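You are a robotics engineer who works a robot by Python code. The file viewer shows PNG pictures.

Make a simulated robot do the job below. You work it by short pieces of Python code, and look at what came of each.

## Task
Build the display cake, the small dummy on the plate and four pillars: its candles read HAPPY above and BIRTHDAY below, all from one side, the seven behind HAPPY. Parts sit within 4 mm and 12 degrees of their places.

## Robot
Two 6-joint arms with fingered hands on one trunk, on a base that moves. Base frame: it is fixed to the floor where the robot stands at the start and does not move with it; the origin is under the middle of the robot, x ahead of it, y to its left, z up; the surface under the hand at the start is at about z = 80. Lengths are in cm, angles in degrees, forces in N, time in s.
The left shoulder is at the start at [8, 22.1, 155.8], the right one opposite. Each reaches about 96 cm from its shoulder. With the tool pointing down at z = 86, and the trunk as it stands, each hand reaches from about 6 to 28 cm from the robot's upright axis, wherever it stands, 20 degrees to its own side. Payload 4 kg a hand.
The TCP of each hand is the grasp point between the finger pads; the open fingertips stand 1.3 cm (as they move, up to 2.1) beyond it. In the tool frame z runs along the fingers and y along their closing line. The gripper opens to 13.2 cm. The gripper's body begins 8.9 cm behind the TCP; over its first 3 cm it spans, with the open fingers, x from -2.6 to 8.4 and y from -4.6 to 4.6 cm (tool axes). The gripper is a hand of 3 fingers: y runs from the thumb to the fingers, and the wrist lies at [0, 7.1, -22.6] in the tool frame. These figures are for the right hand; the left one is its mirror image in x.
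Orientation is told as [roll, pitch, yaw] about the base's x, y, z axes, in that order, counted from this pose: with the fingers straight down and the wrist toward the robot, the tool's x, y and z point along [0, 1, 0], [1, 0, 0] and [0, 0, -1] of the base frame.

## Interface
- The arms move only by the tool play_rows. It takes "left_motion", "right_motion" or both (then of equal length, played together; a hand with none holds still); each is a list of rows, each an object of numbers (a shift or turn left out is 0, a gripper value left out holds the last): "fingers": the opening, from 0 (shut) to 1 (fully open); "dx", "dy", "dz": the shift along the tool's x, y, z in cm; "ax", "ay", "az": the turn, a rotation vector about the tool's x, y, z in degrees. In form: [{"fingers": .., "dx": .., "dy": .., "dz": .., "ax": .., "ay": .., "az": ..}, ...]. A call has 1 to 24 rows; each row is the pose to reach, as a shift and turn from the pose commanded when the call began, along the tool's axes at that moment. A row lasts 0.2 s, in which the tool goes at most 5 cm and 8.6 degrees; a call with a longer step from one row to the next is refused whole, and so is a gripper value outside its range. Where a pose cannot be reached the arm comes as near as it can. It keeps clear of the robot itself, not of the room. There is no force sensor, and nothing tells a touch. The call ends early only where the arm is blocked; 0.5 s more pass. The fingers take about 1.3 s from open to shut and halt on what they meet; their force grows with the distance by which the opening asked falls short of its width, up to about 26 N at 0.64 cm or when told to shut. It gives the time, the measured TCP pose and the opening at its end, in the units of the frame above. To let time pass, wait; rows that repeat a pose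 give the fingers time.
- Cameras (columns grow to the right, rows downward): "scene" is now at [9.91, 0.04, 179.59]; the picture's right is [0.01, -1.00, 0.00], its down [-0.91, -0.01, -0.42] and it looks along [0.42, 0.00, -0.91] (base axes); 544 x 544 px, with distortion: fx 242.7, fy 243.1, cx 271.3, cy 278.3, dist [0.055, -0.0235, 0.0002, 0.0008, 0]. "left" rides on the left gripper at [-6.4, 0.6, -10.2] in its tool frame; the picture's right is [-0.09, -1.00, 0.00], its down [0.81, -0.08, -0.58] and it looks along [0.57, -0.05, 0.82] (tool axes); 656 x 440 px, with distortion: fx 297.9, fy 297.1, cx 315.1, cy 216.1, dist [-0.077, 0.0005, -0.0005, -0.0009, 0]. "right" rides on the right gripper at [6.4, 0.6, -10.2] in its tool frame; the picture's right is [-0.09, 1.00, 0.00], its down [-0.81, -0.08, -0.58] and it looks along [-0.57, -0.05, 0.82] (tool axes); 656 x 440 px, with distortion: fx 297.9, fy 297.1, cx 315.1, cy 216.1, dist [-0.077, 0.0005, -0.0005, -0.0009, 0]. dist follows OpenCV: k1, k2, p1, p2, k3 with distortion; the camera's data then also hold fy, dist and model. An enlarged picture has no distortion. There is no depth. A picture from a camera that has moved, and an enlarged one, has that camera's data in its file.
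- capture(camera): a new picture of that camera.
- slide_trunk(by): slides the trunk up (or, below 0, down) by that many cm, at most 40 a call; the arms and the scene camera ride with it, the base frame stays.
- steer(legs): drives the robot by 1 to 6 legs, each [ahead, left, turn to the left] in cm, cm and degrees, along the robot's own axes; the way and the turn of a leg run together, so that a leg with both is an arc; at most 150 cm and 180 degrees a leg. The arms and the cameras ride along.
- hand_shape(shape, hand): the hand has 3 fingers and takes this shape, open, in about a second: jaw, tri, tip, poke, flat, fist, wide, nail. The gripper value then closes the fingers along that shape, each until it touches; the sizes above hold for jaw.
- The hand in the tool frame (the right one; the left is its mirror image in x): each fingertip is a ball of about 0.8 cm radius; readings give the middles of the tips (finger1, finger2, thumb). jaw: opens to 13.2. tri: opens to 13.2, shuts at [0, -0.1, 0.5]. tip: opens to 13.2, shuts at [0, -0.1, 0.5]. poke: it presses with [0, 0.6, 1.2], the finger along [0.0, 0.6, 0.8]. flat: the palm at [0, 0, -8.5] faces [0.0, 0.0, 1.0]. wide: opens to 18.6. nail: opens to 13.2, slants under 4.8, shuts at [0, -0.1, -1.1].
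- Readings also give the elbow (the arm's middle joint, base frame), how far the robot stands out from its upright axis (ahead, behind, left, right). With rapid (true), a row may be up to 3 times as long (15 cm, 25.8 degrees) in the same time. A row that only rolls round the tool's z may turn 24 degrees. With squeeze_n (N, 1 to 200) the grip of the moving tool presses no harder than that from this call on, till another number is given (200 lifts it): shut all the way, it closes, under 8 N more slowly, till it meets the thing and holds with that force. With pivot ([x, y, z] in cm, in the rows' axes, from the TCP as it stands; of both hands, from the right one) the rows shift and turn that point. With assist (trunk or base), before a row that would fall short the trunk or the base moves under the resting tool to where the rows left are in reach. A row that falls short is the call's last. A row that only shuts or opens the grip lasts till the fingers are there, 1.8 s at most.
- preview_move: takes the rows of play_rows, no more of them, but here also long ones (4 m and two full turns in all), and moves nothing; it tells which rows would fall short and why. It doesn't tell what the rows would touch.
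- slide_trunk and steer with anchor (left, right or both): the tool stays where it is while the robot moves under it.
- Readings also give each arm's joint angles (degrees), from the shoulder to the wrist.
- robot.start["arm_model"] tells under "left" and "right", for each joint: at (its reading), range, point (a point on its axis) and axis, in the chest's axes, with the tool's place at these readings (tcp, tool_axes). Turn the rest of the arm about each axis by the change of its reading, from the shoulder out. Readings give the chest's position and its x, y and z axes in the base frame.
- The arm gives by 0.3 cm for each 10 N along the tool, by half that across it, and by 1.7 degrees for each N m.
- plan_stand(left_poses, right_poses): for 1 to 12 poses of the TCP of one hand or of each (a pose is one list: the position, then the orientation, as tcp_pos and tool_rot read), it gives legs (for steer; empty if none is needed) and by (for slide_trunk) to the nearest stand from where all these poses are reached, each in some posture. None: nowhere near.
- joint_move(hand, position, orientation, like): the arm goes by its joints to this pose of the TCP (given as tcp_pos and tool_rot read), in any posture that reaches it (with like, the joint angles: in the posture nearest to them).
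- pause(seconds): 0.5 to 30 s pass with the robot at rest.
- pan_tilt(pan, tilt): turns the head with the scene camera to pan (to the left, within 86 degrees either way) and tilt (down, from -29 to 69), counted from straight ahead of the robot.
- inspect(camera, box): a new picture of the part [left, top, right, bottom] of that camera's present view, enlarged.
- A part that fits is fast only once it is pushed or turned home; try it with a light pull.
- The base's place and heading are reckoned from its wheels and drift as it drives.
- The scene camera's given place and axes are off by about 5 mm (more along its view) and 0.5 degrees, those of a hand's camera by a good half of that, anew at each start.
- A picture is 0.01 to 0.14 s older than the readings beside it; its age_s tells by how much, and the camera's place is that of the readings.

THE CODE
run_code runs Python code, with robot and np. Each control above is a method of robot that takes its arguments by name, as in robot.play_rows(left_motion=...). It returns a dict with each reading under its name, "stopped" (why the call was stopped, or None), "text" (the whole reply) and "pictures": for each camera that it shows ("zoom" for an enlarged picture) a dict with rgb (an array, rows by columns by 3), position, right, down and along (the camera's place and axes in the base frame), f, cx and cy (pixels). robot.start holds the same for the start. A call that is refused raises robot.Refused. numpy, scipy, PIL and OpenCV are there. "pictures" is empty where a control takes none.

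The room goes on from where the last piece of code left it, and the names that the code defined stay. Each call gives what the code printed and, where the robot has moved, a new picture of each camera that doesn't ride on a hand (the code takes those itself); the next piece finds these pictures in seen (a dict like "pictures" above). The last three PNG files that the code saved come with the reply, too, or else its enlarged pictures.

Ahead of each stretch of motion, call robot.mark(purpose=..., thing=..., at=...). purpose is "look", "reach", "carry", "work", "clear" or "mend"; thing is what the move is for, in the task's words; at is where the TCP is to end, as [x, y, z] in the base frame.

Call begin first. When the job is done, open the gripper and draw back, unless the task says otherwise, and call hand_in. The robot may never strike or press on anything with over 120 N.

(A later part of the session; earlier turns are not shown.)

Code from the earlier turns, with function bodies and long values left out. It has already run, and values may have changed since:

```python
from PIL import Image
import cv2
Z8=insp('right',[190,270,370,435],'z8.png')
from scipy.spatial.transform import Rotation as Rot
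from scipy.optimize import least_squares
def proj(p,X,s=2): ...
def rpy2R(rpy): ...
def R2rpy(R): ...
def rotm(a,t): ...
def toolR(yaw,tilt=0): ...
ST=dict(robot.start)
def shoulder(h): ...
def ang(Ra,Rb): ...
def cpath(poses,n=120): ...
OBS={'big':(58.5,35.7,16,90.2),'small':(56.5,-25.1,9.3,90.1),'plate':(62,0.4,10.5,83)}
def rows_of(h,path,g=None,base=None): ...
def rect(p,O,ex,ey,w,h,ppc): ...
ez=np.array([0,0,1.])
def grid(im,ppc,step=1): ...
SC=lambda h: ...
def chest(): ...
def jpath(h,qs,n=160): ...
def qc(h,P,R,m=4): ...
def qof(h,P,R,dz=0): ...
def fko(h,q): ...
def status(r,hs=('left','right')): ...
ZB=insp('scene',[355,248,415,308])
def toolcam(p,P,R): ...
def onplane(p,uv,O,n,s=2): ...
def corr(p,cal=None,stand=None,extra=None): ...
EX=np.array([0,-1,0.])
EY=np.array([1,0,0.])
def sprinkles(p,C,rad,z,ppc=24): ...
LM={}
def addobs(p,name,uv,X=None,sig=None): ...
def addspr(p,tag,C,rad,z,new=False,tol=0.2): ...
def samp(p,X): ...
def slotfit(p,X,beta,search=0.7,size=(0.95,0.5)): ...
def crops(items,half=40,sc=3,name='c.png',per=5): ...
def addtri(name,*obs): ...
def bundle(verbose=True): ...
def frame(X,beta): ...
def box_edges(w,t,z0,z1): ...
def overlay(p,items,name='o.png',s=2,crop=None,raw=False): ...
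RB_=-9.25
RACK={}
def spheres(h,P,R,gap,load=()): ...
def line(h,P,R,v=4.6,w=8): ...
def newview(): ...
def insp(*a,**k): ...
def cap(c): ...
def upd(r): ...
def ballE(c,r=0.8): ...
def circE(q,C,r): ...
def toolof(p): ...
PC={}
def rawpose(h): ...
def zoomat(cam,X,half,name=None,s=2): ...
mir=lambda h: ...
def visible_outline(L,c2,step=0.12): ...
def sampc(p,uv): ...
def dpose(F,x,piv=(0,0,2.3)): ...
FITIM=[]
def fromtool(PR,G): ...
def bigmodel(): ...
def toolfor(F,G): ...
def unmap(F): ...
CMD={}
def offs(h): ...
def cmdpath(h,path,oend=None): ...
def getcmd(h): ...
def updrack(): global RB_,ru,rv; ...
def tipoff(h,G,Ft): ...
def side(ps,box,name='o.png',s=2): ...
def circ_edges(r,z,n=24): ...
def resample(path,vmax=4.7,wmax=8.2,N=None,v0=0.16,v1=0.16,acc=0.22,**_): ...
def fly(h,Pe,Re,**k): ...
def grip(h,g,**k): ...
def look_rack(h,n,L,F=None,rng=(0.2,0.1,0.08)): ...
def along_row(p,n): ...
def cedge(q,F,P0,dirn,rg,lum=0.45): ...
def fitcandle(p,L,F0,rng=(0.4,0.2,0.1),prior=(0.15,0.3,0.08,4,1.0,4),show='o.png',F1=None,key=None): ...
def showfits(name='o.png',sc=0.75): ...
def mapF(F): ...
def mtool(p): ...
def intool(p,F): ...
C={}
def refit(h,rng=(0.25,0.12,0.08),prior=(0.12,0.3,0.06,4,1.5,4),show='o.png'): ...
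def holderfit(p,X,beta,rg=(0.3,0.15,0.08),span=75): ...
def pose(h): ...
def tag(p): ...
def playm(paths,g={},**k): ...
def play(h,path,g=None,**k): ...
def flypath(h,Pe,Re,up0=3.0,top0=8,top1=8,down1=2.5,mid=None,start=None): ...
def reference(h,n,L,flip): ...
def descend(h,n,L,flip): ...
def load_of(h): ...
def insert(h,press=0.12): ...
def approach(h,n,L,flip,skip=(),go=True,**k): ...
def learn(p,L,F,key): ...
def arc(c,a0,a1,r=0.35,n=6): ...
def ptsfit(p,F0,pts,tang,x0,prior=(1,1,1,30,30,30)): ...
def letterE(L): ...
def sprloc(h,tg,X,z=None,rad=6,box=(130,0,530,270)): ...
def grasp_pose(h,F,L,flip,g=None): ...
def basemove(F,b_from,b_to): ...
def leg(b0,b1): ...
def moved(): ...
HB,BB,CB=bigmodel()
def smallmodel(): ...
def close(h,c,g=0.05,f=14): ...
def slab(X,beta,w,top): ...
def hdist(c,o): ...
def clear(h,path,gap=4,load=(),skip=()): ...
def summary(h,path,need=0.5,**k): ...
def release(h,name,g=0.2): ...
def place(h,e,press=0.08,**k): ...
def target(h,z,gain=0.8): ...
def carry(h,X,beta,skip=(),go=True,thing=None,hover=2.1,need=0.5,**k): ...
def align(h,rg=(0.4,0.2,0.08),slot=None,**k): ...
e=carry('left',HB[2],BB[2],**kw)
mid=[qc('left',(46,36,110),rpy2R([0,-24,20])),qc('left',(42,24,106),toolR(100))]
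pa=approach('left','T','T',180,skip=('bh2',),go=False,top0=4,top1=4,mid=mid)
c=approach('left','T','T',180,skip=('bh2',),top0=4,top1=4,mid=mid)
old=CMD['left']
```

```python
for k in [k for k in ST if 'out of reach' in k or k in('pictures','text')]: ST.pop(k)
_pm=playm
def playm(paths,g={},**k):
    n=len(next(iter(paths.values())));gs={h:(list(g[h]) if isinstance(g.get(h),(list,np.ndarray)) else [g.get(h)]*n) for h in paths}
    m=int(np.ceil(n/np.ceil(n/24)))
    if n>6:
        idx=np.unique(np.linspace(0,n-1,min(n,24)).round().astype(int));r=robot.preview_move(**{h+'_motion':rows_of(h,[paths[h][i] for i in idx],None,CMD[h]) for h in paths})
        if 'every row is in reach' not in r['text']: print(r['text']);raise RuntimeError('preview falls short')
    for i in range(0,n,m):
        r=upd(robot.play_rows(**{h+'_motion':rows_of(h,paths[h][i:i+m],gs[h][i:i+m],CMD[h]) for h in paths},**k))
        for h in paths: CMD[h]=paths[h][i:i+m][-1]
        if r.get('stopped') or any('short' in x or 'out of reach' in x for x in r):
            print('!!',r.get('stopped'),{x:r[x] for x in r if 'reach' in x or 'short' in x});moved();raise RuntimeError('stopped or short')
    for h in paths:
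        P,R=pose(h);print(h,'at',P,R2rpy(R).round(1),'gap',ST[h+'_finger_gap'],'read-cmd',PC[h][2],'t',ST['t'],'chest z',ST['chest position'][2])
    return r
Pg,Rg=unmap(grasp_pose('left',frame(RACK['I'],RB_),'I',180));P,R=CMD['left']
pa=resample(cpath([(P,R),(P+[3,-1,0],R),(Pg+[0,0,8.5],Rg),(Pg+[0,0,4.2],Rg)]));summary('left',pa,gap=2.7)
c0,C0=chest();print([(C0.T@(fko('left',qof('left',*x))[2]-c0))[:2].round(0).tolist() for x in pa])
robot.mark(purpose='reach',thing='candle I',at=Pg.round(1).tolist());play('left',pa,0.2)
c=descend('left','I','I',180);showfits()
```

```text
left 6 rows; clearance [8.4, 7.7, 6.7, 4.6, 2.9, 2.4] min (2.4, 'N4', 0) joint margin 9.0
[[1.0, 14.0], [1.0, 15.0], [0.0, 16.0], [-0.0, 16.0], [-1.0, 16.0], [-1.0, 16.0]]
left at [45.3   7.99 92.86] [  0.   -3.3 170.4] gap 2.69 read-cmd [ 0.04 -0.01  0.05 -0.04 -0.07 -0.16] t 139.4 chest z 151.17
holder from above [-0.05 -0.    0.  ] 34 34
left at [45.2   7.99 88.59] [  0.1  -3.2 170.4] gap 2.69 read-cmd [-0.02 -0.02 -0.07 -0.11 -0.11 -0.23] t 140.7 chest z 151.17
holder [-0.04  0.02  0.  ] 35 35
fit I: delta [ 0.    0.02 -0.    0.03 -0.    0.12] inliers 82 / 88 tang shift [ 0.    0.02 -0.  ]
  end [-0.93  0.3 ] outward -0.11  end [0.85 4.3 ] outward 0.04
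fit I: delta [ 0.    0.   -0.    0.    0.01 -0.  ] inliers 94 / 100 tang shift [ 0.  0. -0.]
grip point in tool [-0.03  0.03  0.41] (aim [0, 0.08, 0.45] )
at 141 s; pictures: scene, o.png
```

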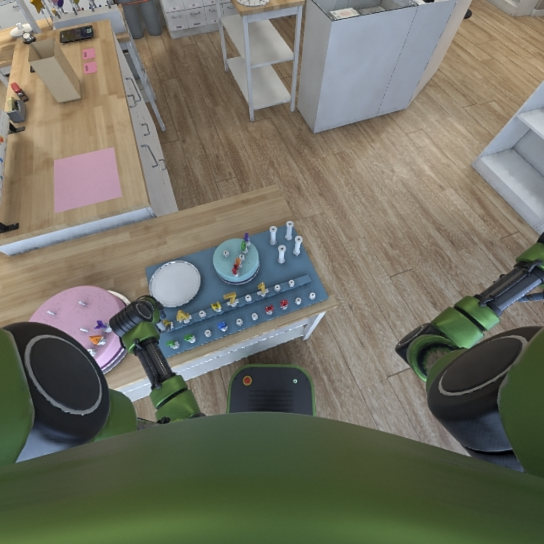

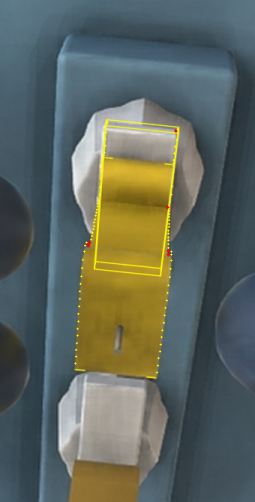

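```python
close('left',c,g=0.055,f=9);showfits()
pa=carry('left',HB[1],BB[1],go=False,skip=('bh1',),up0=4,top0=9,top1=3,down1=3.2);print(qof('left',*pa[-1]),qof('left',*pa[-4]))
```

```text
left gap 1.05 [[-1.19, 1.31, 0.5], [1.23, 1.15, 0.47], [-0.04, -1.25, 0.24]]
fit I: delta [ 0.13 -0.05 -0.05  0.32  1.25 -0.03] inliers 83 / 101 tang shift [ 0.05 -0.03 -0.05]
left 15 rows; clearance [2.0, 2.0, 2.9, 6.1, 5.3, 1.7, -0.5, 1.4, 1.5, 3.5, 2.9, 1.5, 1.4, 1.4, 1.4] min (-0.5, 'bh7', 13) joint margin 2.0
Traceback (most recent call last):
  File "code86", line 3, in <module>
    pa=carry('left',HB[1],BB[1],go=False,skip=('bh1',),up0=4,top0=9,top1=3,down1=3.2);print(qof('left',*pa[-1]),qof('left',*pa[-4]))
  File "code75", line 4, in carry
    pa=resample(flypath(h,Pe,Re,**k),v0=0.1,v1=0.1);summary(h,pa,need=need,gap=1,load=load_of(h),skip=(c['n'],)+tuple(skip))
                                                    ~~~~~~~^^^^^^^^^^^^^^^^^^^^^^^^^^^^^^^^^^^^^^^^^^^^^^^^^^^^^^^^^^^^^^^^^
  File "code66", line 30, in summary
    assert min(cl)>=need and min(m for i,b,m in c)>=1,'too tight'
           ^^^^^^^^^^^^^^^^^^^^^^^^^^^^^^^^^^^^^^^^^^
AssertionError: too tight
at 142 s; pictures: scene, o.png
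```

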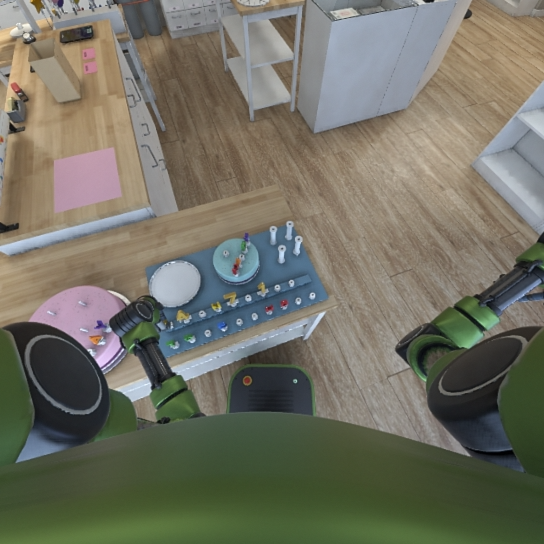

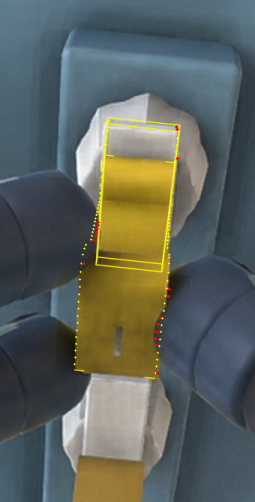

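```python
e=carry('left',HB[1],BB[1],skip=('bh1',),up0=4,top0=15,top1=7,down1=3.2,mid=[qc('left',(49,28,110),toolR(145))]);showfits(sc=1)
```

```text
left 17 rows; clearance [2.0, 2.0, 2.5, 3.9, 7.8, 10.9, 7.8, 5.1, 4.9, 7.0, 9.6, 7.5, 4.5, 1.7, 1.5, 1.4, 1.4] min (1.4, 'bh2', 12) joint margin 2.0
left at [51.82 46.42 97.97] [  1.3  -3.7 121.6] gap 0.89 read-cmd [ 0.05 -0.09 -0.09  0.19 -0.    0.01] t 146.6 chest z 151.33
fit I: delta [ 0.11 -0.06 -0.01 -2.48  2.   -0.7 ] inliers 81 / 93 tang shift [-0.01 -0.21 -0.01]
holder [-0.06 -0.02  0.  ] 33 34 | tang off [-0.13 -0.11] plate over holder 2.09 turn [-2.88  0.8  -0.7 ]
at 147 s; pictures: scene, o.png
```

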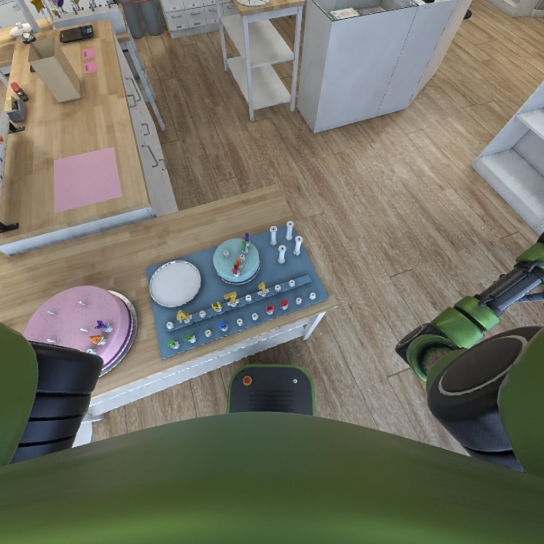

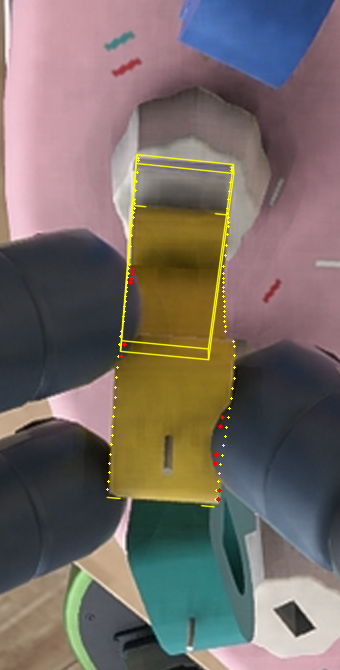

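```python
ok=place('left',e);showfits()
```

```text
left at [51.72 46.59 97.76] [  2.2  -0.7 122.2] gap 0.9 read-cmd [ 0.1  -0.07 -0.05 -0.07  0.1  -0.15] t 147.4 chest z 151.33
fit I: delta [ 0.13 -0.09 -0.01 -4.12  1.35 -1.2 ] inliers 80 / 90 tang shift [ 0.04 -0.34  0.  ]
holder [-0.04  0.02  0.  ] 34 35 | tang off [ 0.05 -0.12] plate over holder 1.88 turn [-1.53 -0.77 -0.62]
left at [51.64 46.68 97.7 ] [  1.5   0.7 122.9] gap 1.0 read-cmd [ 0.05  0.04 -0.16  0.11  0.3  -0.01] t 148.2 chest z 151.33
fit I: delta [ 0.12 -0.09  0.01 -3.37  2.19 -1.09] inliers 80 / 87 tang shift [-0.02 -0.3   0.02]
holder [-0.03  0.07  0.  ] 34 34 | tang off [-0.02 -0.03] plate over holder 1.83 turn [0.6  0.8  0.22]
left at [51.7  46.63 96.61] [  2.2   0.3 122.9] gap 1.0 read-cmd [-0.01  0.02 -0.1  -0.2   0.05  0.3 ] t 149.3 chest z 151.33
fit I: delta [ 0.08 -0.1   0.06 -3.74  2.19 -1.26] inliers 81 / 88 tang shift [-0.05 -0.33  0.07]
holder [-0.    0.09  0.  ] 32 34 | tang off [ 0.02 -0.02] plate over holder 0.79 turn [-0.14  0.03 -0.  ]
shift in hand [-0.04 -0.03  0.05] 0.4
left at [51.71 46.59 95.77] [  2.2   0.3 122.9] gap 1.0 read-cmd [ 0.01 -0.04 -0.02 -0.19 -0.01  0.32] t 150.3 chest z 151.34
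fit I: delta [ 0.08 -0.09  0.08 -3.73  2.35 -1.2 ] inliers 75 / 89 tang shift [-0.06 -0.32  0.09]
holder [-0.    0.04  0.  ] 34 34 | tang off [-0.   -0.02] plate over holder -0.02 turn [-0.12  0.22  0.07]
at 150 s; pictures: scene, o.png
```

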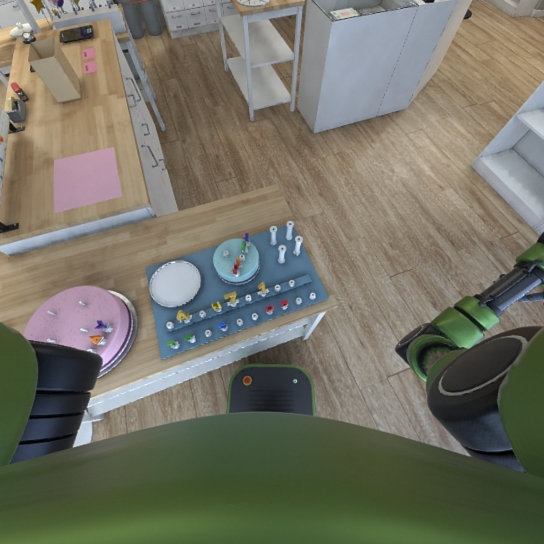

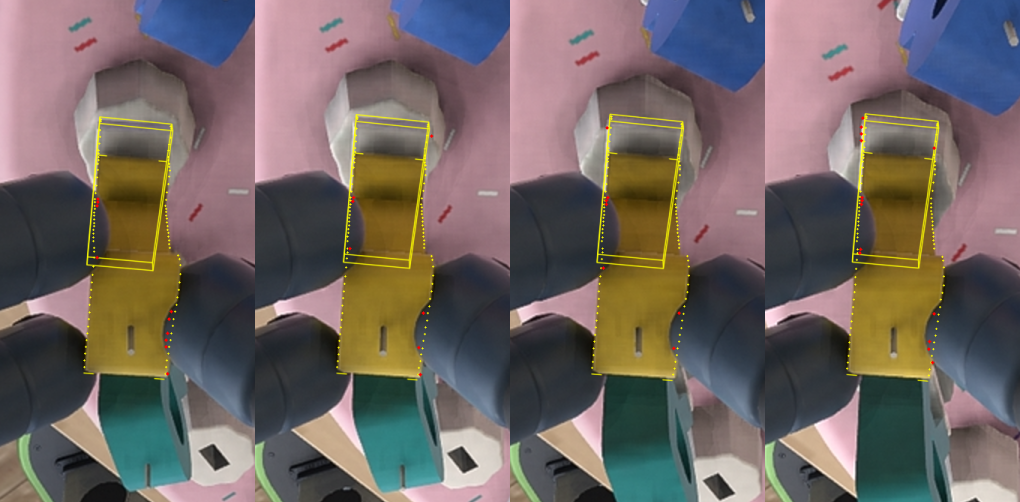

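```python
release('left','bh1')
for i in range(4): print(i,LM[f'pil{i}'],LM[f'peg{i}'])
q=corr(Z8);T=[]
for i in(0,2):
    X=LM[f'pil{i}'];d=(X-q['position'])*[1,1,0];d/=np.linalg.norm(d);T.append(grid(rect(q,X-[0,0,5],np.cross(d,ez),ez,5,14,50),50))
q=corr(ZB);T.append(np.vstack([grid(rect(q,LM['pil3']+[0,0,z],EX,EY,5,7,50),50) for z in(0,-9.95)]))
Image.fromarray(np.hstack(T)).save('o.png')
for i in range(4): print('pick',i,qof('left',LM[f'pil{i}']-[0,0,3],toolR(118),dz=-14.5),' place',qof('left',LM[f'peg{i}']+[0,0,8],toolR(171),dz=-14.5))
```

```text
left gap 2.58 [[-1.23, 2.04, 0.49], [1.17, 1.98, 0.49], [0.01, -2.26, 0.44]]
0 [ 49.39 -43.3   90.88] [64.4  29.59 92.89]
1 [ 59.23 -44.84  90.93] [54.58 31.29 92.77]
2 [ 49.81 -51.39  90.95] [56.18 41.13 92.75]
3 [ 58.02 -52.27  90.94] [66.   39.46 92.83]
pick 0 [-24.69  25.09  81.69   4.73 -67.93 172.75]  place [ 60.23  25.64 104.37  23.67 -97.04 151.09]
pick 1 [-17.89  38.11  60.04   9.98 -60.21 164.2 ]  place [  69.12   16.63  118.69   29.07 -104.69  147.55]
pick 2 [-28.77  37.47  61.18   2.09 -59.58 176.64]  place [  76.94   26.41  102.77   32.41 -102.35  139.23]
pick 3 [-23.01  51.01  36.21   7.26 -48.65 168.41]  place [ 68.3   34.63  88.53  27.69 -93.67 142.27]
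at 152 s; pictures: scene, o.png
```

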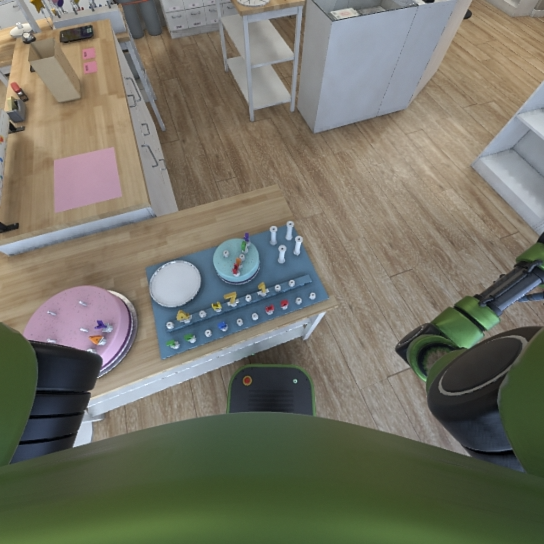

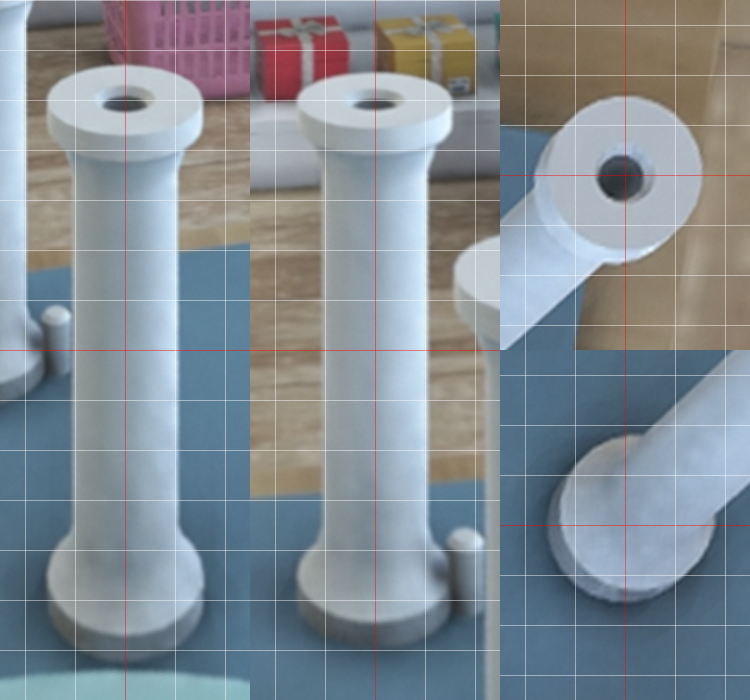

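```python
PZ=6.6   # grip height above the pillar's foot
def pil_pose(X,yaw):   # X: foot centre
    R=toolR(yaw)@rotm([1,0,0],np.radians(-2.0));return np.array(X)+[0,0,PZ]-R@[0,0.3,0.45],R
PF={i:np.r_[LM[f'pil{i}'][:2],80.95] for i in range(4)}
for i in range(4): OBS[f'pil{i}']=(*PF[i][:2],1.55,91.0)
Pg,Rg=unmap(pil_pose(PF[0],104));DZ=-14.5
pa=resample(flypath('left',Pg+[0,0,7.5-DZ],Rg,up0=3.5,top0=6,top1=2,down1=0));summary('left',pa,gap=4.4,skip=('bh1',))
robot.mark(purpose='reach',thing='pillar',at=Pg.round(1).tolist())
play('left',pa,list(np.interp(range(len(pa)),[3,len(pa)-2],[0.2,0.34])))
r=upd(robot.slide_trunk(by=DZ));moved();print(r['stopped'],ST['chest position'],pose('left')[0],Pg+[0,0,7.5],ST['left_joint angles'],pose('right')[0])
p=insp('left',[190,40,450,300],'l.png',1.5)
```

```text
left 27 rows; clearance [2.4, 3.1, 3.2, 4.5, 7.3, 9.7, 9.8, 10.7, 11.8, 14.3, 16.1, 18.3, 21.1, 22.5, 22.9, 22.2, 20.6, 19.7, 17.2, 15.0, 13.7, 13.8, 14.5, 15.4, 16.8, 17.9, 17.7] min (2.4, 'bh0', 1) joint margin 3.0
left at [ 49.38 -43.71 110.02] [ -0.   -2.2 104. ] gap 4.36 read-cmd [ 0.05 -0.05  0.06  0.33  0.01  0.12] t 159.3 chest z 151.39
None [-1.82, -9.21, 136.92] [ 49.3  -43.69  95.54] [ 49.35 -43.68  95.49] [-23.8, 29.6, 0.0, 88.0, 13.3, -81.9, 160.5] [ -4.59 -83.76  95.07]
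at 161 s; pictures: scene, l.png
```

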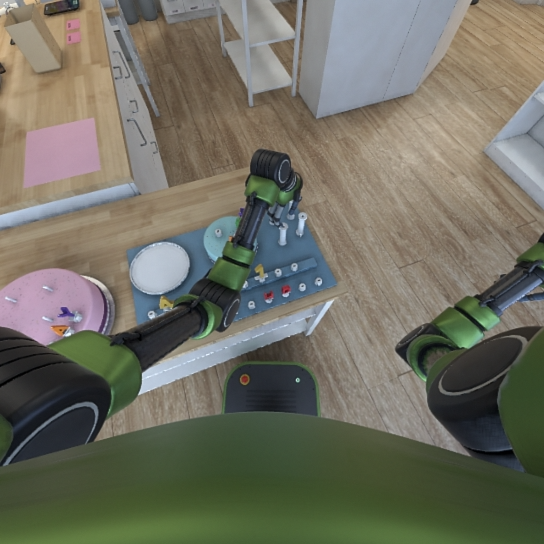

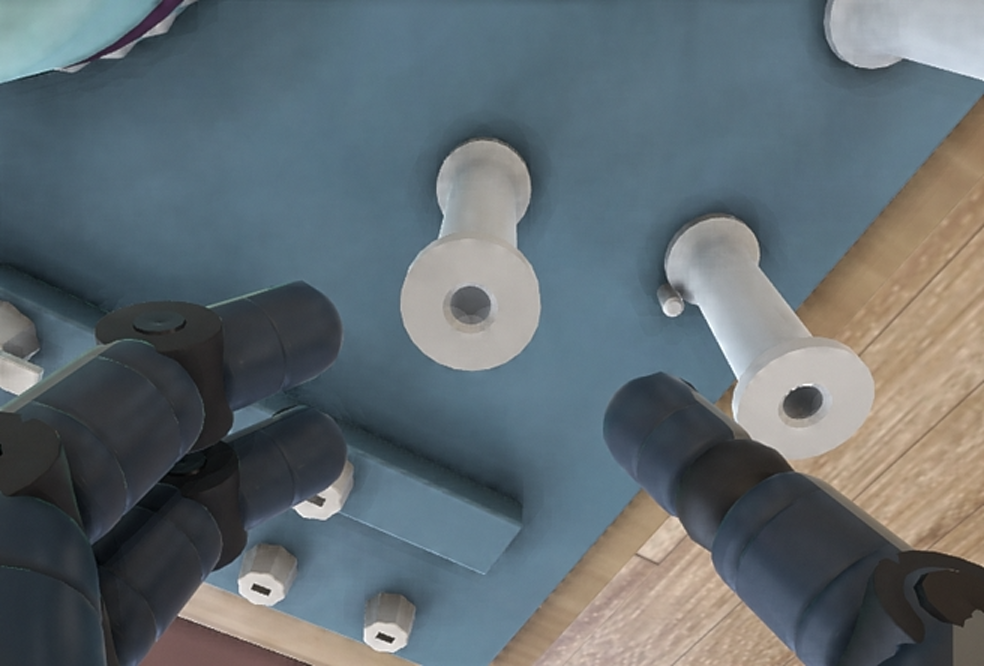

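```python
def fitpillar(p,F0,rng=(0.4,0.2,0.1),prior=(0.4,0.4,0.05,3,3),show=True,F1=None):
    q=corr(p);x=np.zeros(5);dp=lambda x:dpose(F0,np.r_[x,0],piv=(0,0,PZ))
    if F1 is not None: x=least_squares(lambda x:np.r_[dp(x)[0]-F1[0],10*(dp(x)[1]-F1[1])[:,2]],x).x
    pj=lambda F,Pm:proj(q,F[0]+np.atleast_2d(Pm)@F[1].T,1).reshape(-1,2);H,W=p['rgb'].shape[:2]
    for rg in rng:
        F=dp(x);c=F[1].T@(q['position']-F[0]);a0=np.arctan2(c[1],c[0]);u=lambda a:np.array([np.cos(a0+a),np.sin(a0+a),0]);pts=[]
        pts+=[(1.55*u(a),u(a)) for a in np.radians(np.arange(-70,71,5))]
        pts+=[(1.55*u(a)+[0,0,10],u(a)) for a in np.radians(np.arange(85,276,6))]
        pts+=[(1.55*u(a)+[0,0,9.55],u(a)) for a in np.radians([-65,-60,-55,-50,50,55,60,65])]
        b=np.arccos(1.06/np.hypot(*c[:2]));pts+=[(1.06*u(s*b)+[0,0,z],u(s*b)) for s in(-1,1) for z in np.arange(3,7.1,.4)]
        M=[cedge(q,F,P0,dn,rg,0.8) for P0,dn in pts];M=[m for m in M if m and 2<m[1][0]<W-3 and 2<m[1][1]<H-3]
        Pm=np.array([m[0] for m in M]);U=np.array([m[1] for m in M]);Nn=[]
        for P0 in Pm:
            tdir=np.array([0,0,1.]) if abs(np.hypot(*P0[:2])-1.06)<.01 else np.array([-P0[1],P0[0],0])/1.55;a,b_=pj(F,[P0,P0+.01*tdir]);t=(b_-a)/np.linalg.norm(b_-a);Nn.append(np.array([t[1],-t[0]])*((F[0]+F[1]@P0-q['position'])@q['along'])/q['f'])
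        Nn=np.array(Nn);f=lambda x:np.r_[((pj(dp(x),Pm)-U)*Nn).sum(1)/0.02,x/np.array(prior)]
        def rho(z):
            o=np.array([z,np.ones_like(z),0*z]);n=len(M);o[0,:n]=np.log1p(z[:n]);o[1,:n]=1/(1+z[:n]);return o
        x=least_squares(f,least_squares(f,x,loss='soft_l1').x,loss=rho).x
    F=dp(x);e=f(x)[:len(M)];print('pillar delta',x,'inliers',int((abs(e)<1.5).sum()),'/',len(M),'foot shift',F[0]-F0[0])
    if show:
        im=overlay(p,[],None)
        for P0,ee in zip(Pm,e): cv2.circle(im,tuple(int(v) for v in np.round((pj(F,P0)[0]+.5)*2-.5)),2,(0,200,0) if abs(ee)<1.5 else (255,0,0),-1)
        FITIM.append(im[:,420:900])
    return F
PBOX=[190,60,450,350]
def pil_descend(i,yaw):
    h='left';p=insp(h,[190,40,450,300]);F=fitpillar(p,(PF[i],np.eye(3)),prior=(0.4,0.4,0.05,.3,.3),show=False)
    Pg,Rg=unmap(pil_pose(F[0]*[1,1,0]+[0,0,80.95],yaw));P,R=CMD[h];Pg[:2]-=(pose(h)[0]-P)[:2]
    pa=resample(cpath([(P,R),(np.r_[Pg[:2],P[2]-1],Rg),(Pg+[0,0,2],Rg),(Pg,Rg)]),v1=0.1,acc=0.15);summary(h,pa,gap=4.4,skip=(f'pil{i}',),need=0.4);play(h,pa)
    p=insp(h,PBOX);F=fitpillar(p,F,prior=(0.4,0.4,0.05,.3,.3));G=intool(p,F);c=G[0]+G[1]@[0,0,PZ];print('grip point in tool',c);C[h]=dict(n=f'pil{i}',G0=G,G=G);return c
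def pil_refit(**k):
    c=C['left'];p=insp('left',PBOX);F=fitpillar(p,fromtool(mtool(p),c['G0']),F1=fromtool(mtool(p),c['G']),**k);c['G']=intool(p,F);c['p']=p;return F
c=pil_descend(0,104);showfits(sc=0.6)
```

```text
pillar delta [-0.08 -0.02 -0.03 -0.14  0.48] inliers 77 / 87 foot shift [-0.14 -0.04 -0.03]
left 6 rows; clearance [3.7, 2.9, 2.5, 2.0, 1.0, 0.5] min (0.5, 'pil2', 5) joint margin 12.0
left at [ 49.23 -43.65  88.03] [ -0.   -2.2 103.9] gap 4.36 read-cmd [ 0.1   0.13  0.07  0.29 -0.01  0.09] t 163.1 chest z 136.95
pillar delta [-0.01 -0.02 -0.05 -0.13  0.31] inliers 85 / 91 foot shift [-0.05 -0.04 -0.05]
grip point in tool [-0.01  0.22  0.56]
at 163 s; pictures: scene, o.png
```

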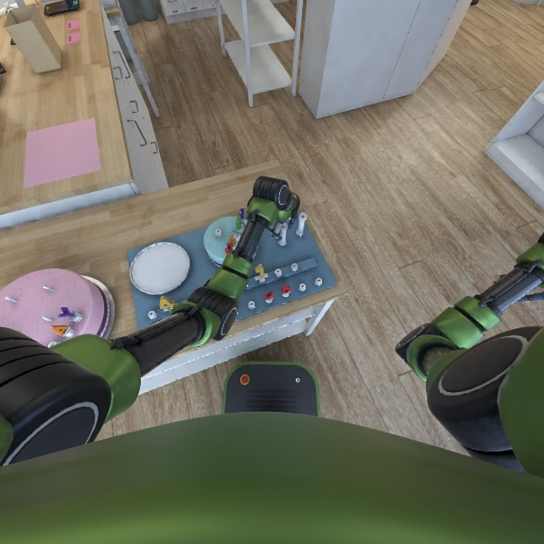

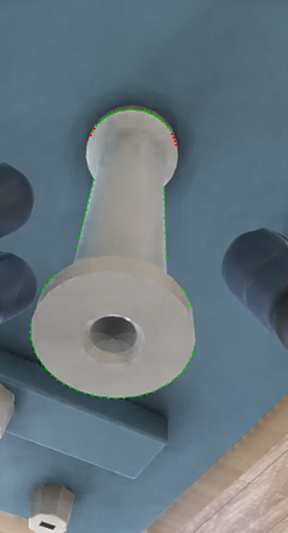

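```python
grip('left',0.07,squeeze_n=14);F=pil_refit(rng=(0.25,0.12,0.08));showfits(sc=0.6);G=C['left']['G'];print(G[0],G[1][:,2])
def pil_target(X,yaw,G):
    "tool pose with the pillar upright and its foot at X"
    R0_=toolR(yaw);a=R0_@G[1][:,2];k=np.cross(a,ez);R=Rot.from_rotvec(k/max(np.linalg.norm(k),1e-9)*np.arcsin(min(1,np.linalg.norm(k)))).as_matrix()@R0_;return np.array(X)-R@G[0],R
def pil_load(): G=C['left']['G'];return [(G[0]+G[1]@np.array([x,y,0.5]),0.6) for x,y in((1,0),(-1,0),(0,1),(0,-1))]
def pil_carry(j,yaw,go=True,**k):
    h='left';c=C[h];X=np.r_[LM[f'peg{j}'][:2],89.85];c['X']=X;c['yaw']=yaw;c['j']=j;Pe,Re=unmap(pil_target(X+[0,0,3.8],yaw,c['G']))
    k={**dict(up0=5,top0=19,top1=11,down1=3,mid=[qc(h,(60,-4,112),toolR(140))]),**k};pa=resample(flypath(h,Pe,Re,**k),v0=0.1,v1=0.1);summary(h,pa,gap=1.6,load=pil_load(),skip=(c['n'],f'peg{j}'))
    if go: robot.mark(purpose='carry',thing='pillar',at=(Pe-[0,0,3.8]).round(1).tolist());play(h,pa);OBS.pop(c['n'],None);return pil_align()
    return pa
pa=pil_carry(3,171,go=False);print(np.array([p[0] for p in pa[::2]]).round(0).tolist())
```

```text
left gap 1.47 [[-1.21, 1.6, 0.45], [1.24, 1.28, 0.28], [0.0, -1.32, 0.28]]
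pillar delta [ 0.03  0.15  0.14 -2.54 -0.7 ] inliers 81 / 88 foot shift [ 0.12 -0.14  0.15]
[ 0.01 -0.2   7.  ] [-0.01  0.08 -1.  ]
left 28 rows; clearance [0.8, 2.8, 4.3, 4.5, 6.7, 8.9, 8.2, 8.2, 9.4, 11.2, 12.2, 11.4, 11.0, 11.0, 11.1, 11.3, 11.8, 12.7, 13.8, 13.1, 12.5, 12.1, 11.9, 11.1, 9.4, 6.6, 4.6, 3.6] min (0.8, 'table', 13) joint margin 6.0
[[49.0, -44.0, 89.0], [49.0, -44.0, 94.0], [51.0, -43.0, 102.0], [55.0, -38.0, 108.0], [60.0, -30.0, 111.0], [64.0, -22.0, 112.0], [67.0, -13.0, 113.0], [69.0, -4.0, 113.0], [71.0, 5.0, 113.0], [71.0, 14.0, 113.0], [71.0, 23.0, 113.0], [69.0, 32.0, 111.0], [67.0, 39.0, 106.0], [66.0, 39.0, 102.0]]
at 165 s; pictures: scene, o.png
```

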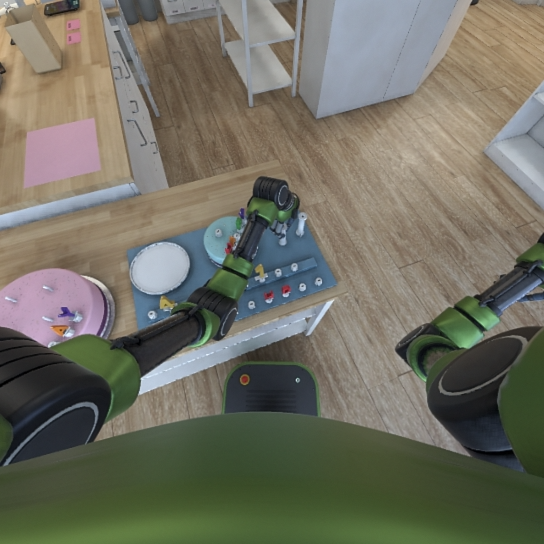

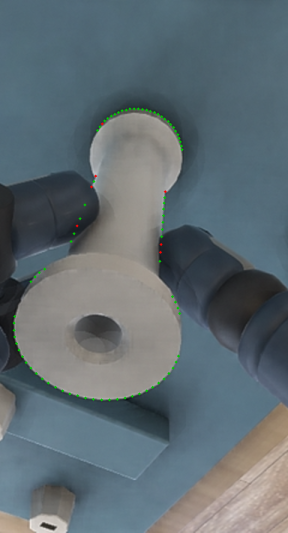

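```python
def pil_align(**k):
    c=C['left'];F=pil_refit(**{**dict(rng=(0.4,0.2,0.1),prior=(0.4,0.4,0.15,4,4)),**k});d=sprloc('left','big',c['X'],rad=7);c['d']=d;e=F[0]-c['X']-d
    print('foot off',e[:2],'foot over cake',round(e[2],2),'lean',np.degrees(F[1][:2,2]));return e
e=pil_carry(3,171,top0=16,top1=8,mid=[qc('left',(55,-4,109),toolR(140))]);showfits(sc=0.6)
```

```text
left 27 rows; clearance [0.8, 2.7, 4.3, 4.7, 6.6, 7.8, 5.9, 5.9, 7.1, 9.6, 10.1, 9.5, 9.2, 9.2, 9.4, 9.7, 10.4, 11.4, 12.8, 12.4, 10.5, 9.7, 9.5, 9.2, 6.5, 4.6, 3.6] min (0.8, 'table', 13) joint margin 7.0
left at [ 66.52  39.12 100.64] [ -0.8  -5.  171. ] gap 1.43 read-cmd [ 0.16 -0.14 -0.   -0.06  0.3   0.1 ] t 171.7 chest z 136.88
pillar delta [ 0.12  0.07  0.16 -1.38  0.1 ] inliers 75 / 85 foot shift [0.13 0.06 0.15]
sprinkles 18 / 32 [-0.04  0.  ] [0.01 0.01]
foot off [ 0.06 -0.08] foot over cake 3.81 lean [1.55 0.31]
at 172 s; pictures: scene, o.png
```

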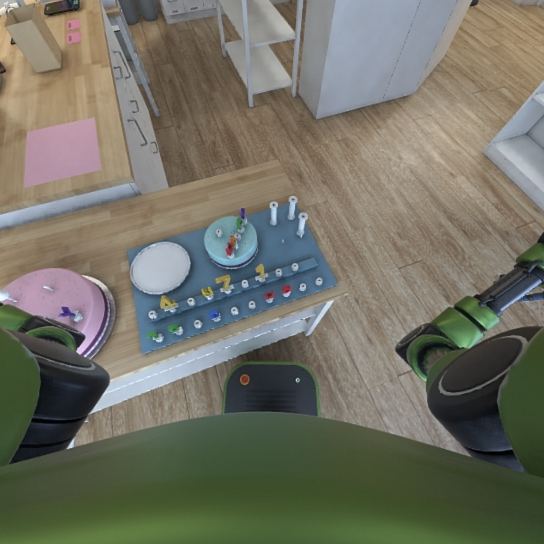

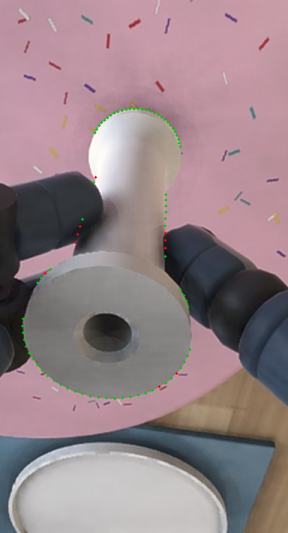

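```python
LP2=zoomat('left',np.array([62,0.4,82]),55,'l.png',1.5)
def pil_tgt(z):
    c=C['left'];Pe,Re=unmap(pil_target(c['X']+c['d']+[0,0,z],c['yaw'],c['G']));P,R=pose('left');P0,R0_=CMD['left'];return Pe+(P0-P)*[1,1,0],R0_@R.T@Re
def pil_insert(e):
    h='left';c=C[h]
    if np.hypot(*e[:2])>0.2:
        play(h,[pil_tgt(3.6)]);e=pil_align(rng=(0.2,0.1))
        if np.hypot(*e[:2])>0.2: return False
    G=c['G'];play(h,[pil_tgt(z) for z in(3.5,3.15,2.8,2.4,2.0)]);e=pil_align(rng=(0.3,0.15,0.08),prior=(0.4,0.4,0.4,4,4))
    if e[2]>2.35 or np.hypot(*e[:2])>0.2: print('NOT SURE');return False
    z=CMD[h][0][2]-pil_tgt(0)[0][2];play(h,[pil_tgt(zz) for zz in(1.4,0.7,0.2,-0.06)]);e=pil_align(rng=(0.3,0.15,0.08),prior=(0.4,0.4,0.4,4,4));return e[2]<0.3
ok=pil_insert(e);print(ok);showfits(sc=0.6)
```

```text
left at [66.28 39.2  98.87] [ -1.3  -3.4 171. ] gap 1.42 read-cmd [ 0.19 -0.07  0.06 -0.16  0.12  0.2 ] t 173.1 chest z 136.88
pillar delta [ 0.12  0.06  0.17 -0.22 -0.84] inliers 82 / 86 foot shift [0.06 0.21 0.17]
sprinkles 16 / 30 [-0.04  0.11] [0. 0.]
foot off [-0.04  0.09] foot over cake 2.05 lean [ 0.59 -1.25]
left at [66.17 39.23 96.8 ] [ -0.3  -2.7 170.9] gap 1.42 read-cmd [ 0.05 -0.13  0.05  0.17  0.13  0.18] t 174.2 chest z 136.88
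pillar delta [ 0.08  0.04  0.16 -0.57 -0.03] inliers 75 / 86 foot shift [0.06 0.07 0.16]
sprinkles 14 / 31 [-0.06  0.01] [0.   0.01]
foot off [-0.07 -0.06] foot over cake -0.04 lean [0.   0.69]
True
at 174 s; pictures: scene, l.png, o.png
```

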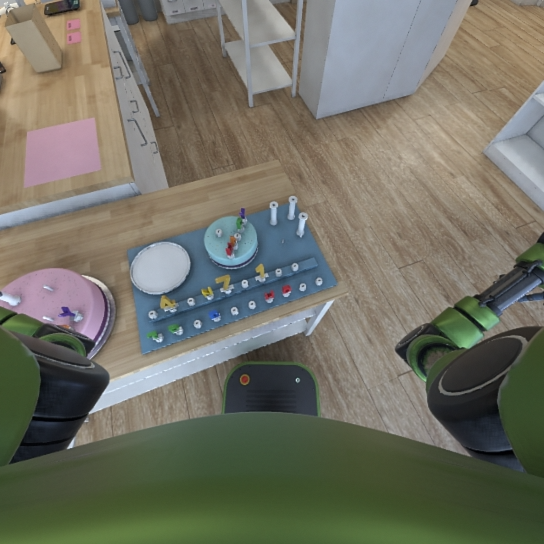

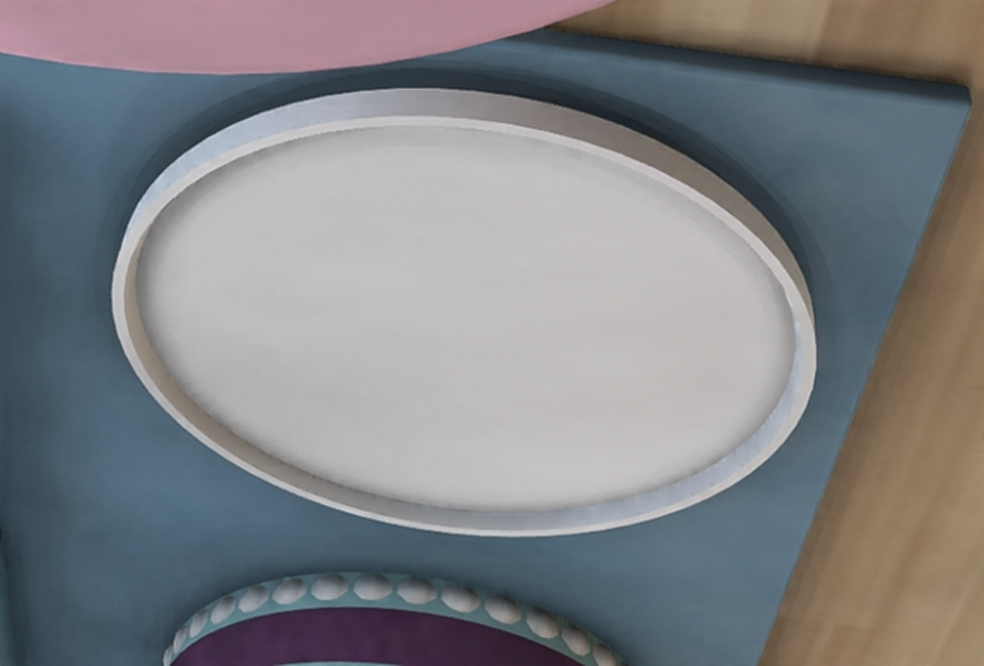

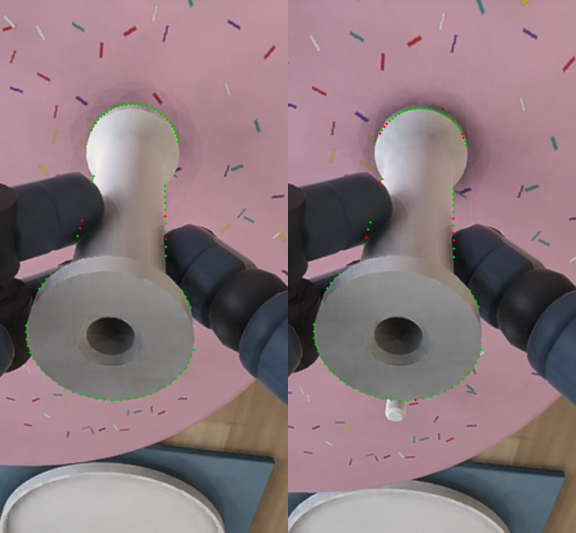

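```python
def pil_release():
    c=C['left'];robot.mark(purpose='clear',thing='pillar',at=(CMD['left'][0]+[0,0,6]).round(1).tolist());grip('left',0.32);OBS[f"peg{c['j']}"]=(*c['X'][:2],1.55,99.9)
def pil_approach(i,yaw):
    h='left';Pg,Rg=unmap(pil_pose(PF[i],yaw));pa=resample(flypath(h,Pg+[0,0,6.5],Rg,up0=5,top0=4,top1=6,down1=1,mid=[qc(h,(52,-4,104),toolR(140))]));summary(h,pa,gap=4.2,skip=(f"peg{C[h]['j']}",))
    robot.mark(purpose='reach',thing='pillar',at=Pg.round(1).tolist());play(h,pa,0.32);c=pil_descend(i,yaw)
    assert abs(c[0])<0.2 and abs(c[1]-0.3)<0.25
    grip(h,0.07,squeeze_n=14);pil_refit(rng=(0.25,0.12,0.08))
pil_release();pil_approach(2,100)
e=pil_carry(0,171,top0=16,top1=8,mid=[qc('left',(55,-10,109),toolR(135))]);showfits(sc=0.5)
```

```text
left gap 4.21 [[-1.16, 2.77, 0.56], [1.23, 2.88, 0.51], [-0.06, -3.02, 0.46]]
left 26 rows; clearance [6.7, 8.8, 11.0, 10.4, 9.9, 10.2, 11.6, 10.9, 9.8, 9.1, 8.8, 8.6, 8.6, 8.6, 8.9, 9.5, 9.1, 6.5, 5.6, 5.3, 6.8, 8.1, 6.7, 5.2, 3.7, 2.5] min (2.5, 'pil2', 0) joint margin 12.0
left at [ 49.8  -51.77  94.49] [ 0.  -2.  99.9] gap 4.23 read-cmd [0.11 0.01 0.   0.08 0.03 0.03] t 182.6 chest z 136.92
pillar delta [-0.11 -0.07 -0.01  0.01  0.1 ] inliers 72 / 88 foot shift [-0.12 -0.07 -0.01]
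left 5 rows; clearance [6.0, 5.8, 5.8, 5.8, 5.6] min (5.6, 'table', 2) joint margin 15.0
left at [ 49.59 -51.96  88.  ] [  0.  -2. 100.] gap 4.23 read-cmd [ 0.07 -0.18  0.02 -0.    0.03  0.12] t 184.2 chest z 136.92
pillar delta [ 0.03 -0.01  0.01 -0.02  0.69] inliers 81 / 91 foot shift [-0.05 -0.01  0.01]
grip point in tool [-0.08  0.39  0.47]
left gap 1.5 [[-1.21, 1.43, 0.56], [1.2, 1.38, 0.47], [0.04, -1.32, 0.31]]
pillar delta [-0.04 -0.1   0.13 -1.71 -1.38] inliers 81 / 85 foot shift [ 0.12 -0.3   0.13]
left 26 rows; clearance [0.9, 2.9, 5.1, 4.5, 5.4, 7.1, 8.5, 7.3, 6.8, 7.5, 9.4, 11.1, 10.2, 9.6, 9.4, 9.4, 9.6, 10.0, 10.8, 11.8, 12.4, 11.3, 7.8, 6.6, 4.6, 3.6] min (0.9, 'table', 12) joint margin 6.0
left at [ 64.84  29.4  100.61] [  0.3  -3.8 170.8] gap 1.44 read-cmd [ 0.18 -0.03  0.08 -0.01  0.08 -0.08] t 193.6 chest z 136.94
pillar delta [-0.01 -0.14  0.15 -0.8  -0.22] inliers 78 / 85 foot shift [ 0.23 -0.06  0.14]
sprinkles 23 / 29 [-0.04  0.12] [0.01 0.01]
foot off [ 0.04 -0.2 ] foot over cake 3.86 lean [1.28 0.81]
at 194 s; pictures: scene, o.png
```

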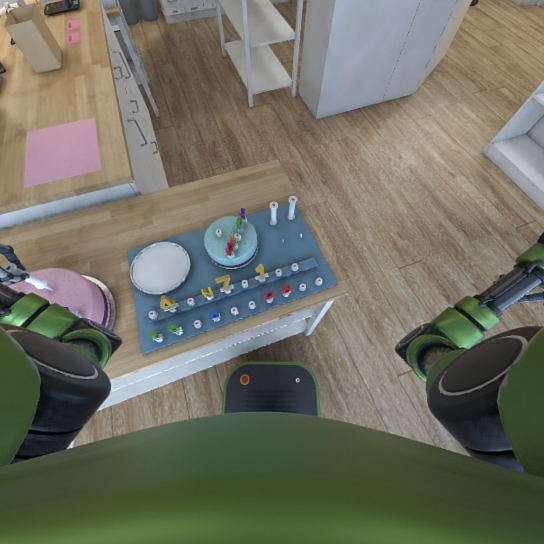

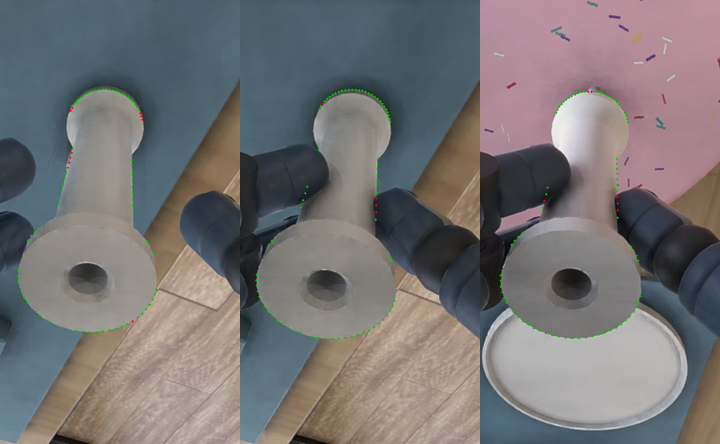

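```python
ok=pil_insert(e*0.8);print(ok);FITIM[:]=FITIM[-1:]
if ok:
    pil_release();pil_approach(1,113);FITIM[:]=FITIM[:1]
    e=pil_carry(2,171,top0=16,top1=8,mid=[qc('left',(50,0,111),toolR(140))])
showfits(sc=0.5)
```

```text
left at [64.55 29.52 98.77] [ -0.8  -2.6 170.9] gap 1.45 read-cmd [ 0.02 -0.    0.04  0.16 -0.11 -0.08] t 195.1 chest z 136.94
pillar delta [-0.   -0.14  0.16 -1.04 -0.45] inliers 81 / 84 foot shift [ 0.26 -0.04  0.16]
sprinkles 22 / 30 [-0.06  0.04] [0.01 0.01]
foot off [-0.02  0.12] foot over cake 2.04 lean [-0.4  -0.23]
left at [64.62 29.37 96.67] [ -0.4  -2.9 170.9] gap 1.45 read-cmd [ 0.02 -0.11 -0.01 -0.06 -0.23 -0.04] t 196.2 chest z 136.94
pillar delta [-0.05 -0.16  0.15 -0.76  0.15] inliers 73 / 83 foot shift [ 0.21 -0.14  0.15]
sprinkles 20 / 33 [-0.1  0. ] [0.01 0.01]
foot off [-0.   -0.14] foot over cake -0.08 lean [0.39 0.59]
True
left gap 4.1 [[-1.26, 2.9, 0.65], [1.19, 2.91, 0.45], [0.01, -3.01, 0.34]]
left 22 rows; clearance [6.6, 6.8, 7.9, 10.4, 11.0, 10.4, 9.8, 9.2, 9.0, 8.8, 8.8, 8.7, 9.0, 9.6, 9.3, 6.8, 5.0, 4.4, 5.1, 5.3, 3.6, 2.5] min (2.5, 'pil1', 0) joint margin 10.0
left at [ 59.26 -45.2   94.51] [  0.1  -2.1 112.9] gap 4.09 read-cmd [ 0.04  0.05  0.03  0.05  0.15 -0.05] t 203.2 chest z 136.89
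pillar delta [ 0.04 -0.11 -0.04  0.01 -0.02] inliers 79 / 89 foot shift [ 0.04 -0.11 -0.04]
left 5 rows; clearance [3.1, 2.6, 2.5, 2.0, 1.6] min (1.6, 'pil3', 5) joint margin 12.0
left at [ 59.34 -45.32  87.94] [  0.1  -2.1 112.8] gap 4.09 read-cmd [ 0.16  0.08 -0.09  0.07  0.17 -0.1 ] t 204.6 chest z 136.89
pillar delta [-0.18 -0.06 -0.06 -0.28  0.68] inliers 85 / 91 foot shift [-0.25 -0.1  -0.06]
grip point in tool [0.26 0.32 0.5 ]
Traceback (most recent call last):
  File "code96", line 4, in <module>
    pil_release();pil_approach(1,113);FITIM[:]=FITIM[:1]
                  ~~~~~~~~~~~~^^^^^^^
  File "code95", line 7, in pil_approach
    assert abs(c[0])<0.2 and abs(c[1]-0.3)<0.25
           ^^^^^^^^^^^^^^^^^^^^^^^^^^^^^^^^^^^^
AssertionError
at 205 s; pictures: scene, 460_zoom.png, 466_zoom.png, 469_zoom.png
```

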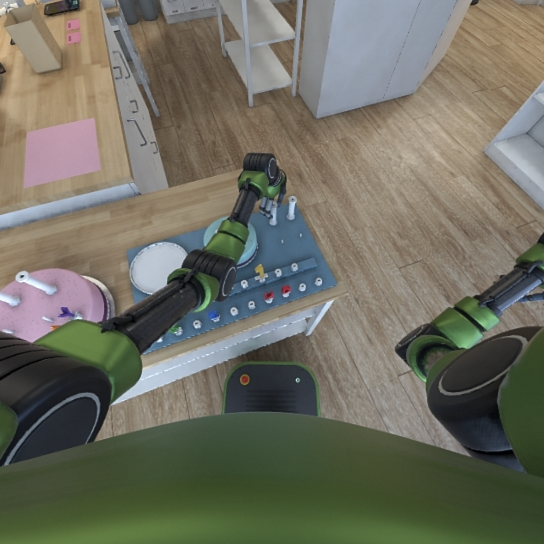

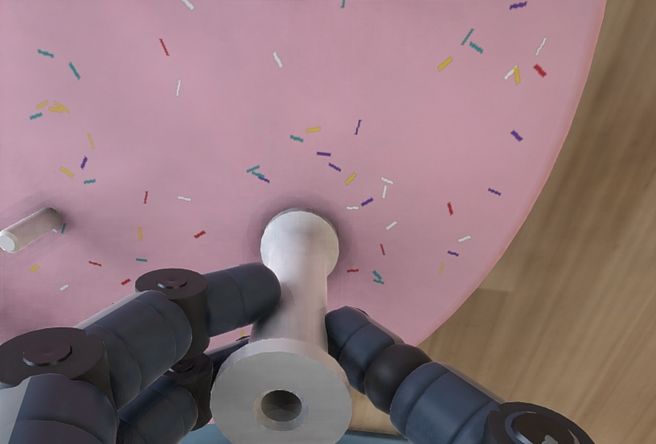

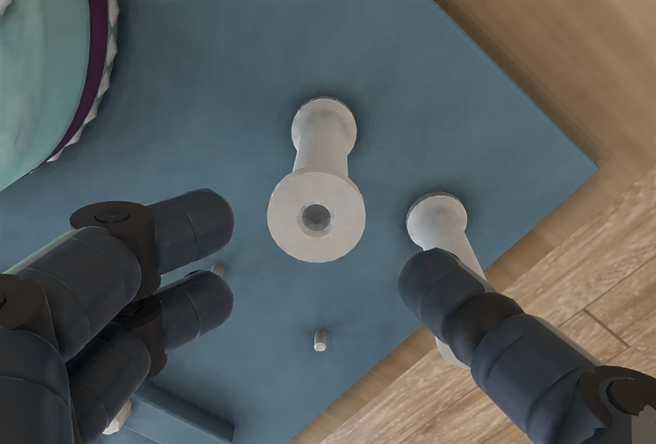

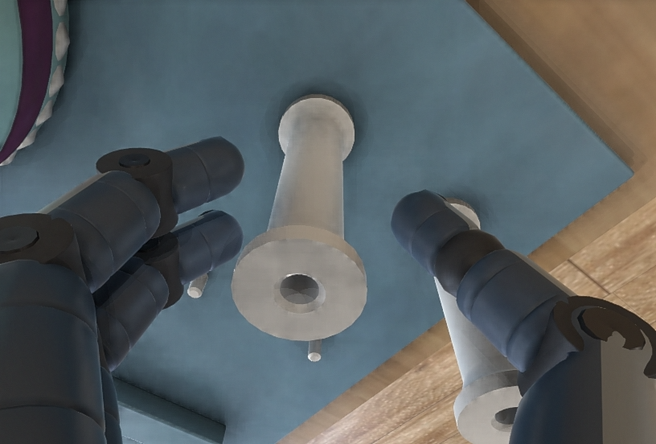

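```python
FITIM.clear();P,R=CMD['left'];play('left',[(P+R@[0.22,0,0],R)])
c=C['left'];c['G0']=c['G']=(c['G'][0]-[0.22,0,0],c['G'][1]);grip('left',0.07,squeeze_n=14);pil_refit(rng=(0.3,0.15,0.08))
e=pil_carry(2,171,top0=16,top1=8,mid=[qc('left',(47,0,112),toolR(140))]);showfits(sc=0.5)
```

```text
left at [ 59.12 -45.36  88.01] [  0.1  -2.  112.8] gap 4.09 read-cmd [ 0.11  0.18  0.03 -0.    0.2  -0.16] t 205.2 chest z 136.89
left gap 1.56 [[-1.17, 1.57, 0.5], [1.2, 1.53, 0.37], [0.04, -1.42, 0.33]]
pillar delta [ 0.02  0.04  0.05 -0.27 -0.09] inliers 78 / 86 foot shift [0.03 0.01 0.05]
left 28 rows; clearance [0.8, 2.7, 3.9, 4.4, 7.3, 6.2, 6.4, 7.7, 10.1, 12.1, 10.9, 10.0, 9.5, 9.3, 9.2, 9.4, 10.0, 10.9, 11.8, 8.0, 5.2, 4.3, 4.6, 4.7, 5.8, 5.0, 4.6, 3.6] min (0.8, 'table', 13) joint margin 5.0
left at [ 56.63  40.96 100.66] [ -0.7  -2.5 170.9] gap 1.5 read-cmd [ 0.06 -0.05 -0.05  0.13  0.28  0.04] t 214.1 chest z 136.92
pillar delta [0.11 0.01 0.07 0.6  0.31] inliers 81 / 85 foot shift [-0.03  0.11  0.07]
sprinkles 30 / 36 [-0.15  0.04] [0.01 0.01]
foot off [0.13 0.02] foot over cake 3.8 lean [ 1.11 -0.19]
at 214 s; pictures: scene, o.png
```

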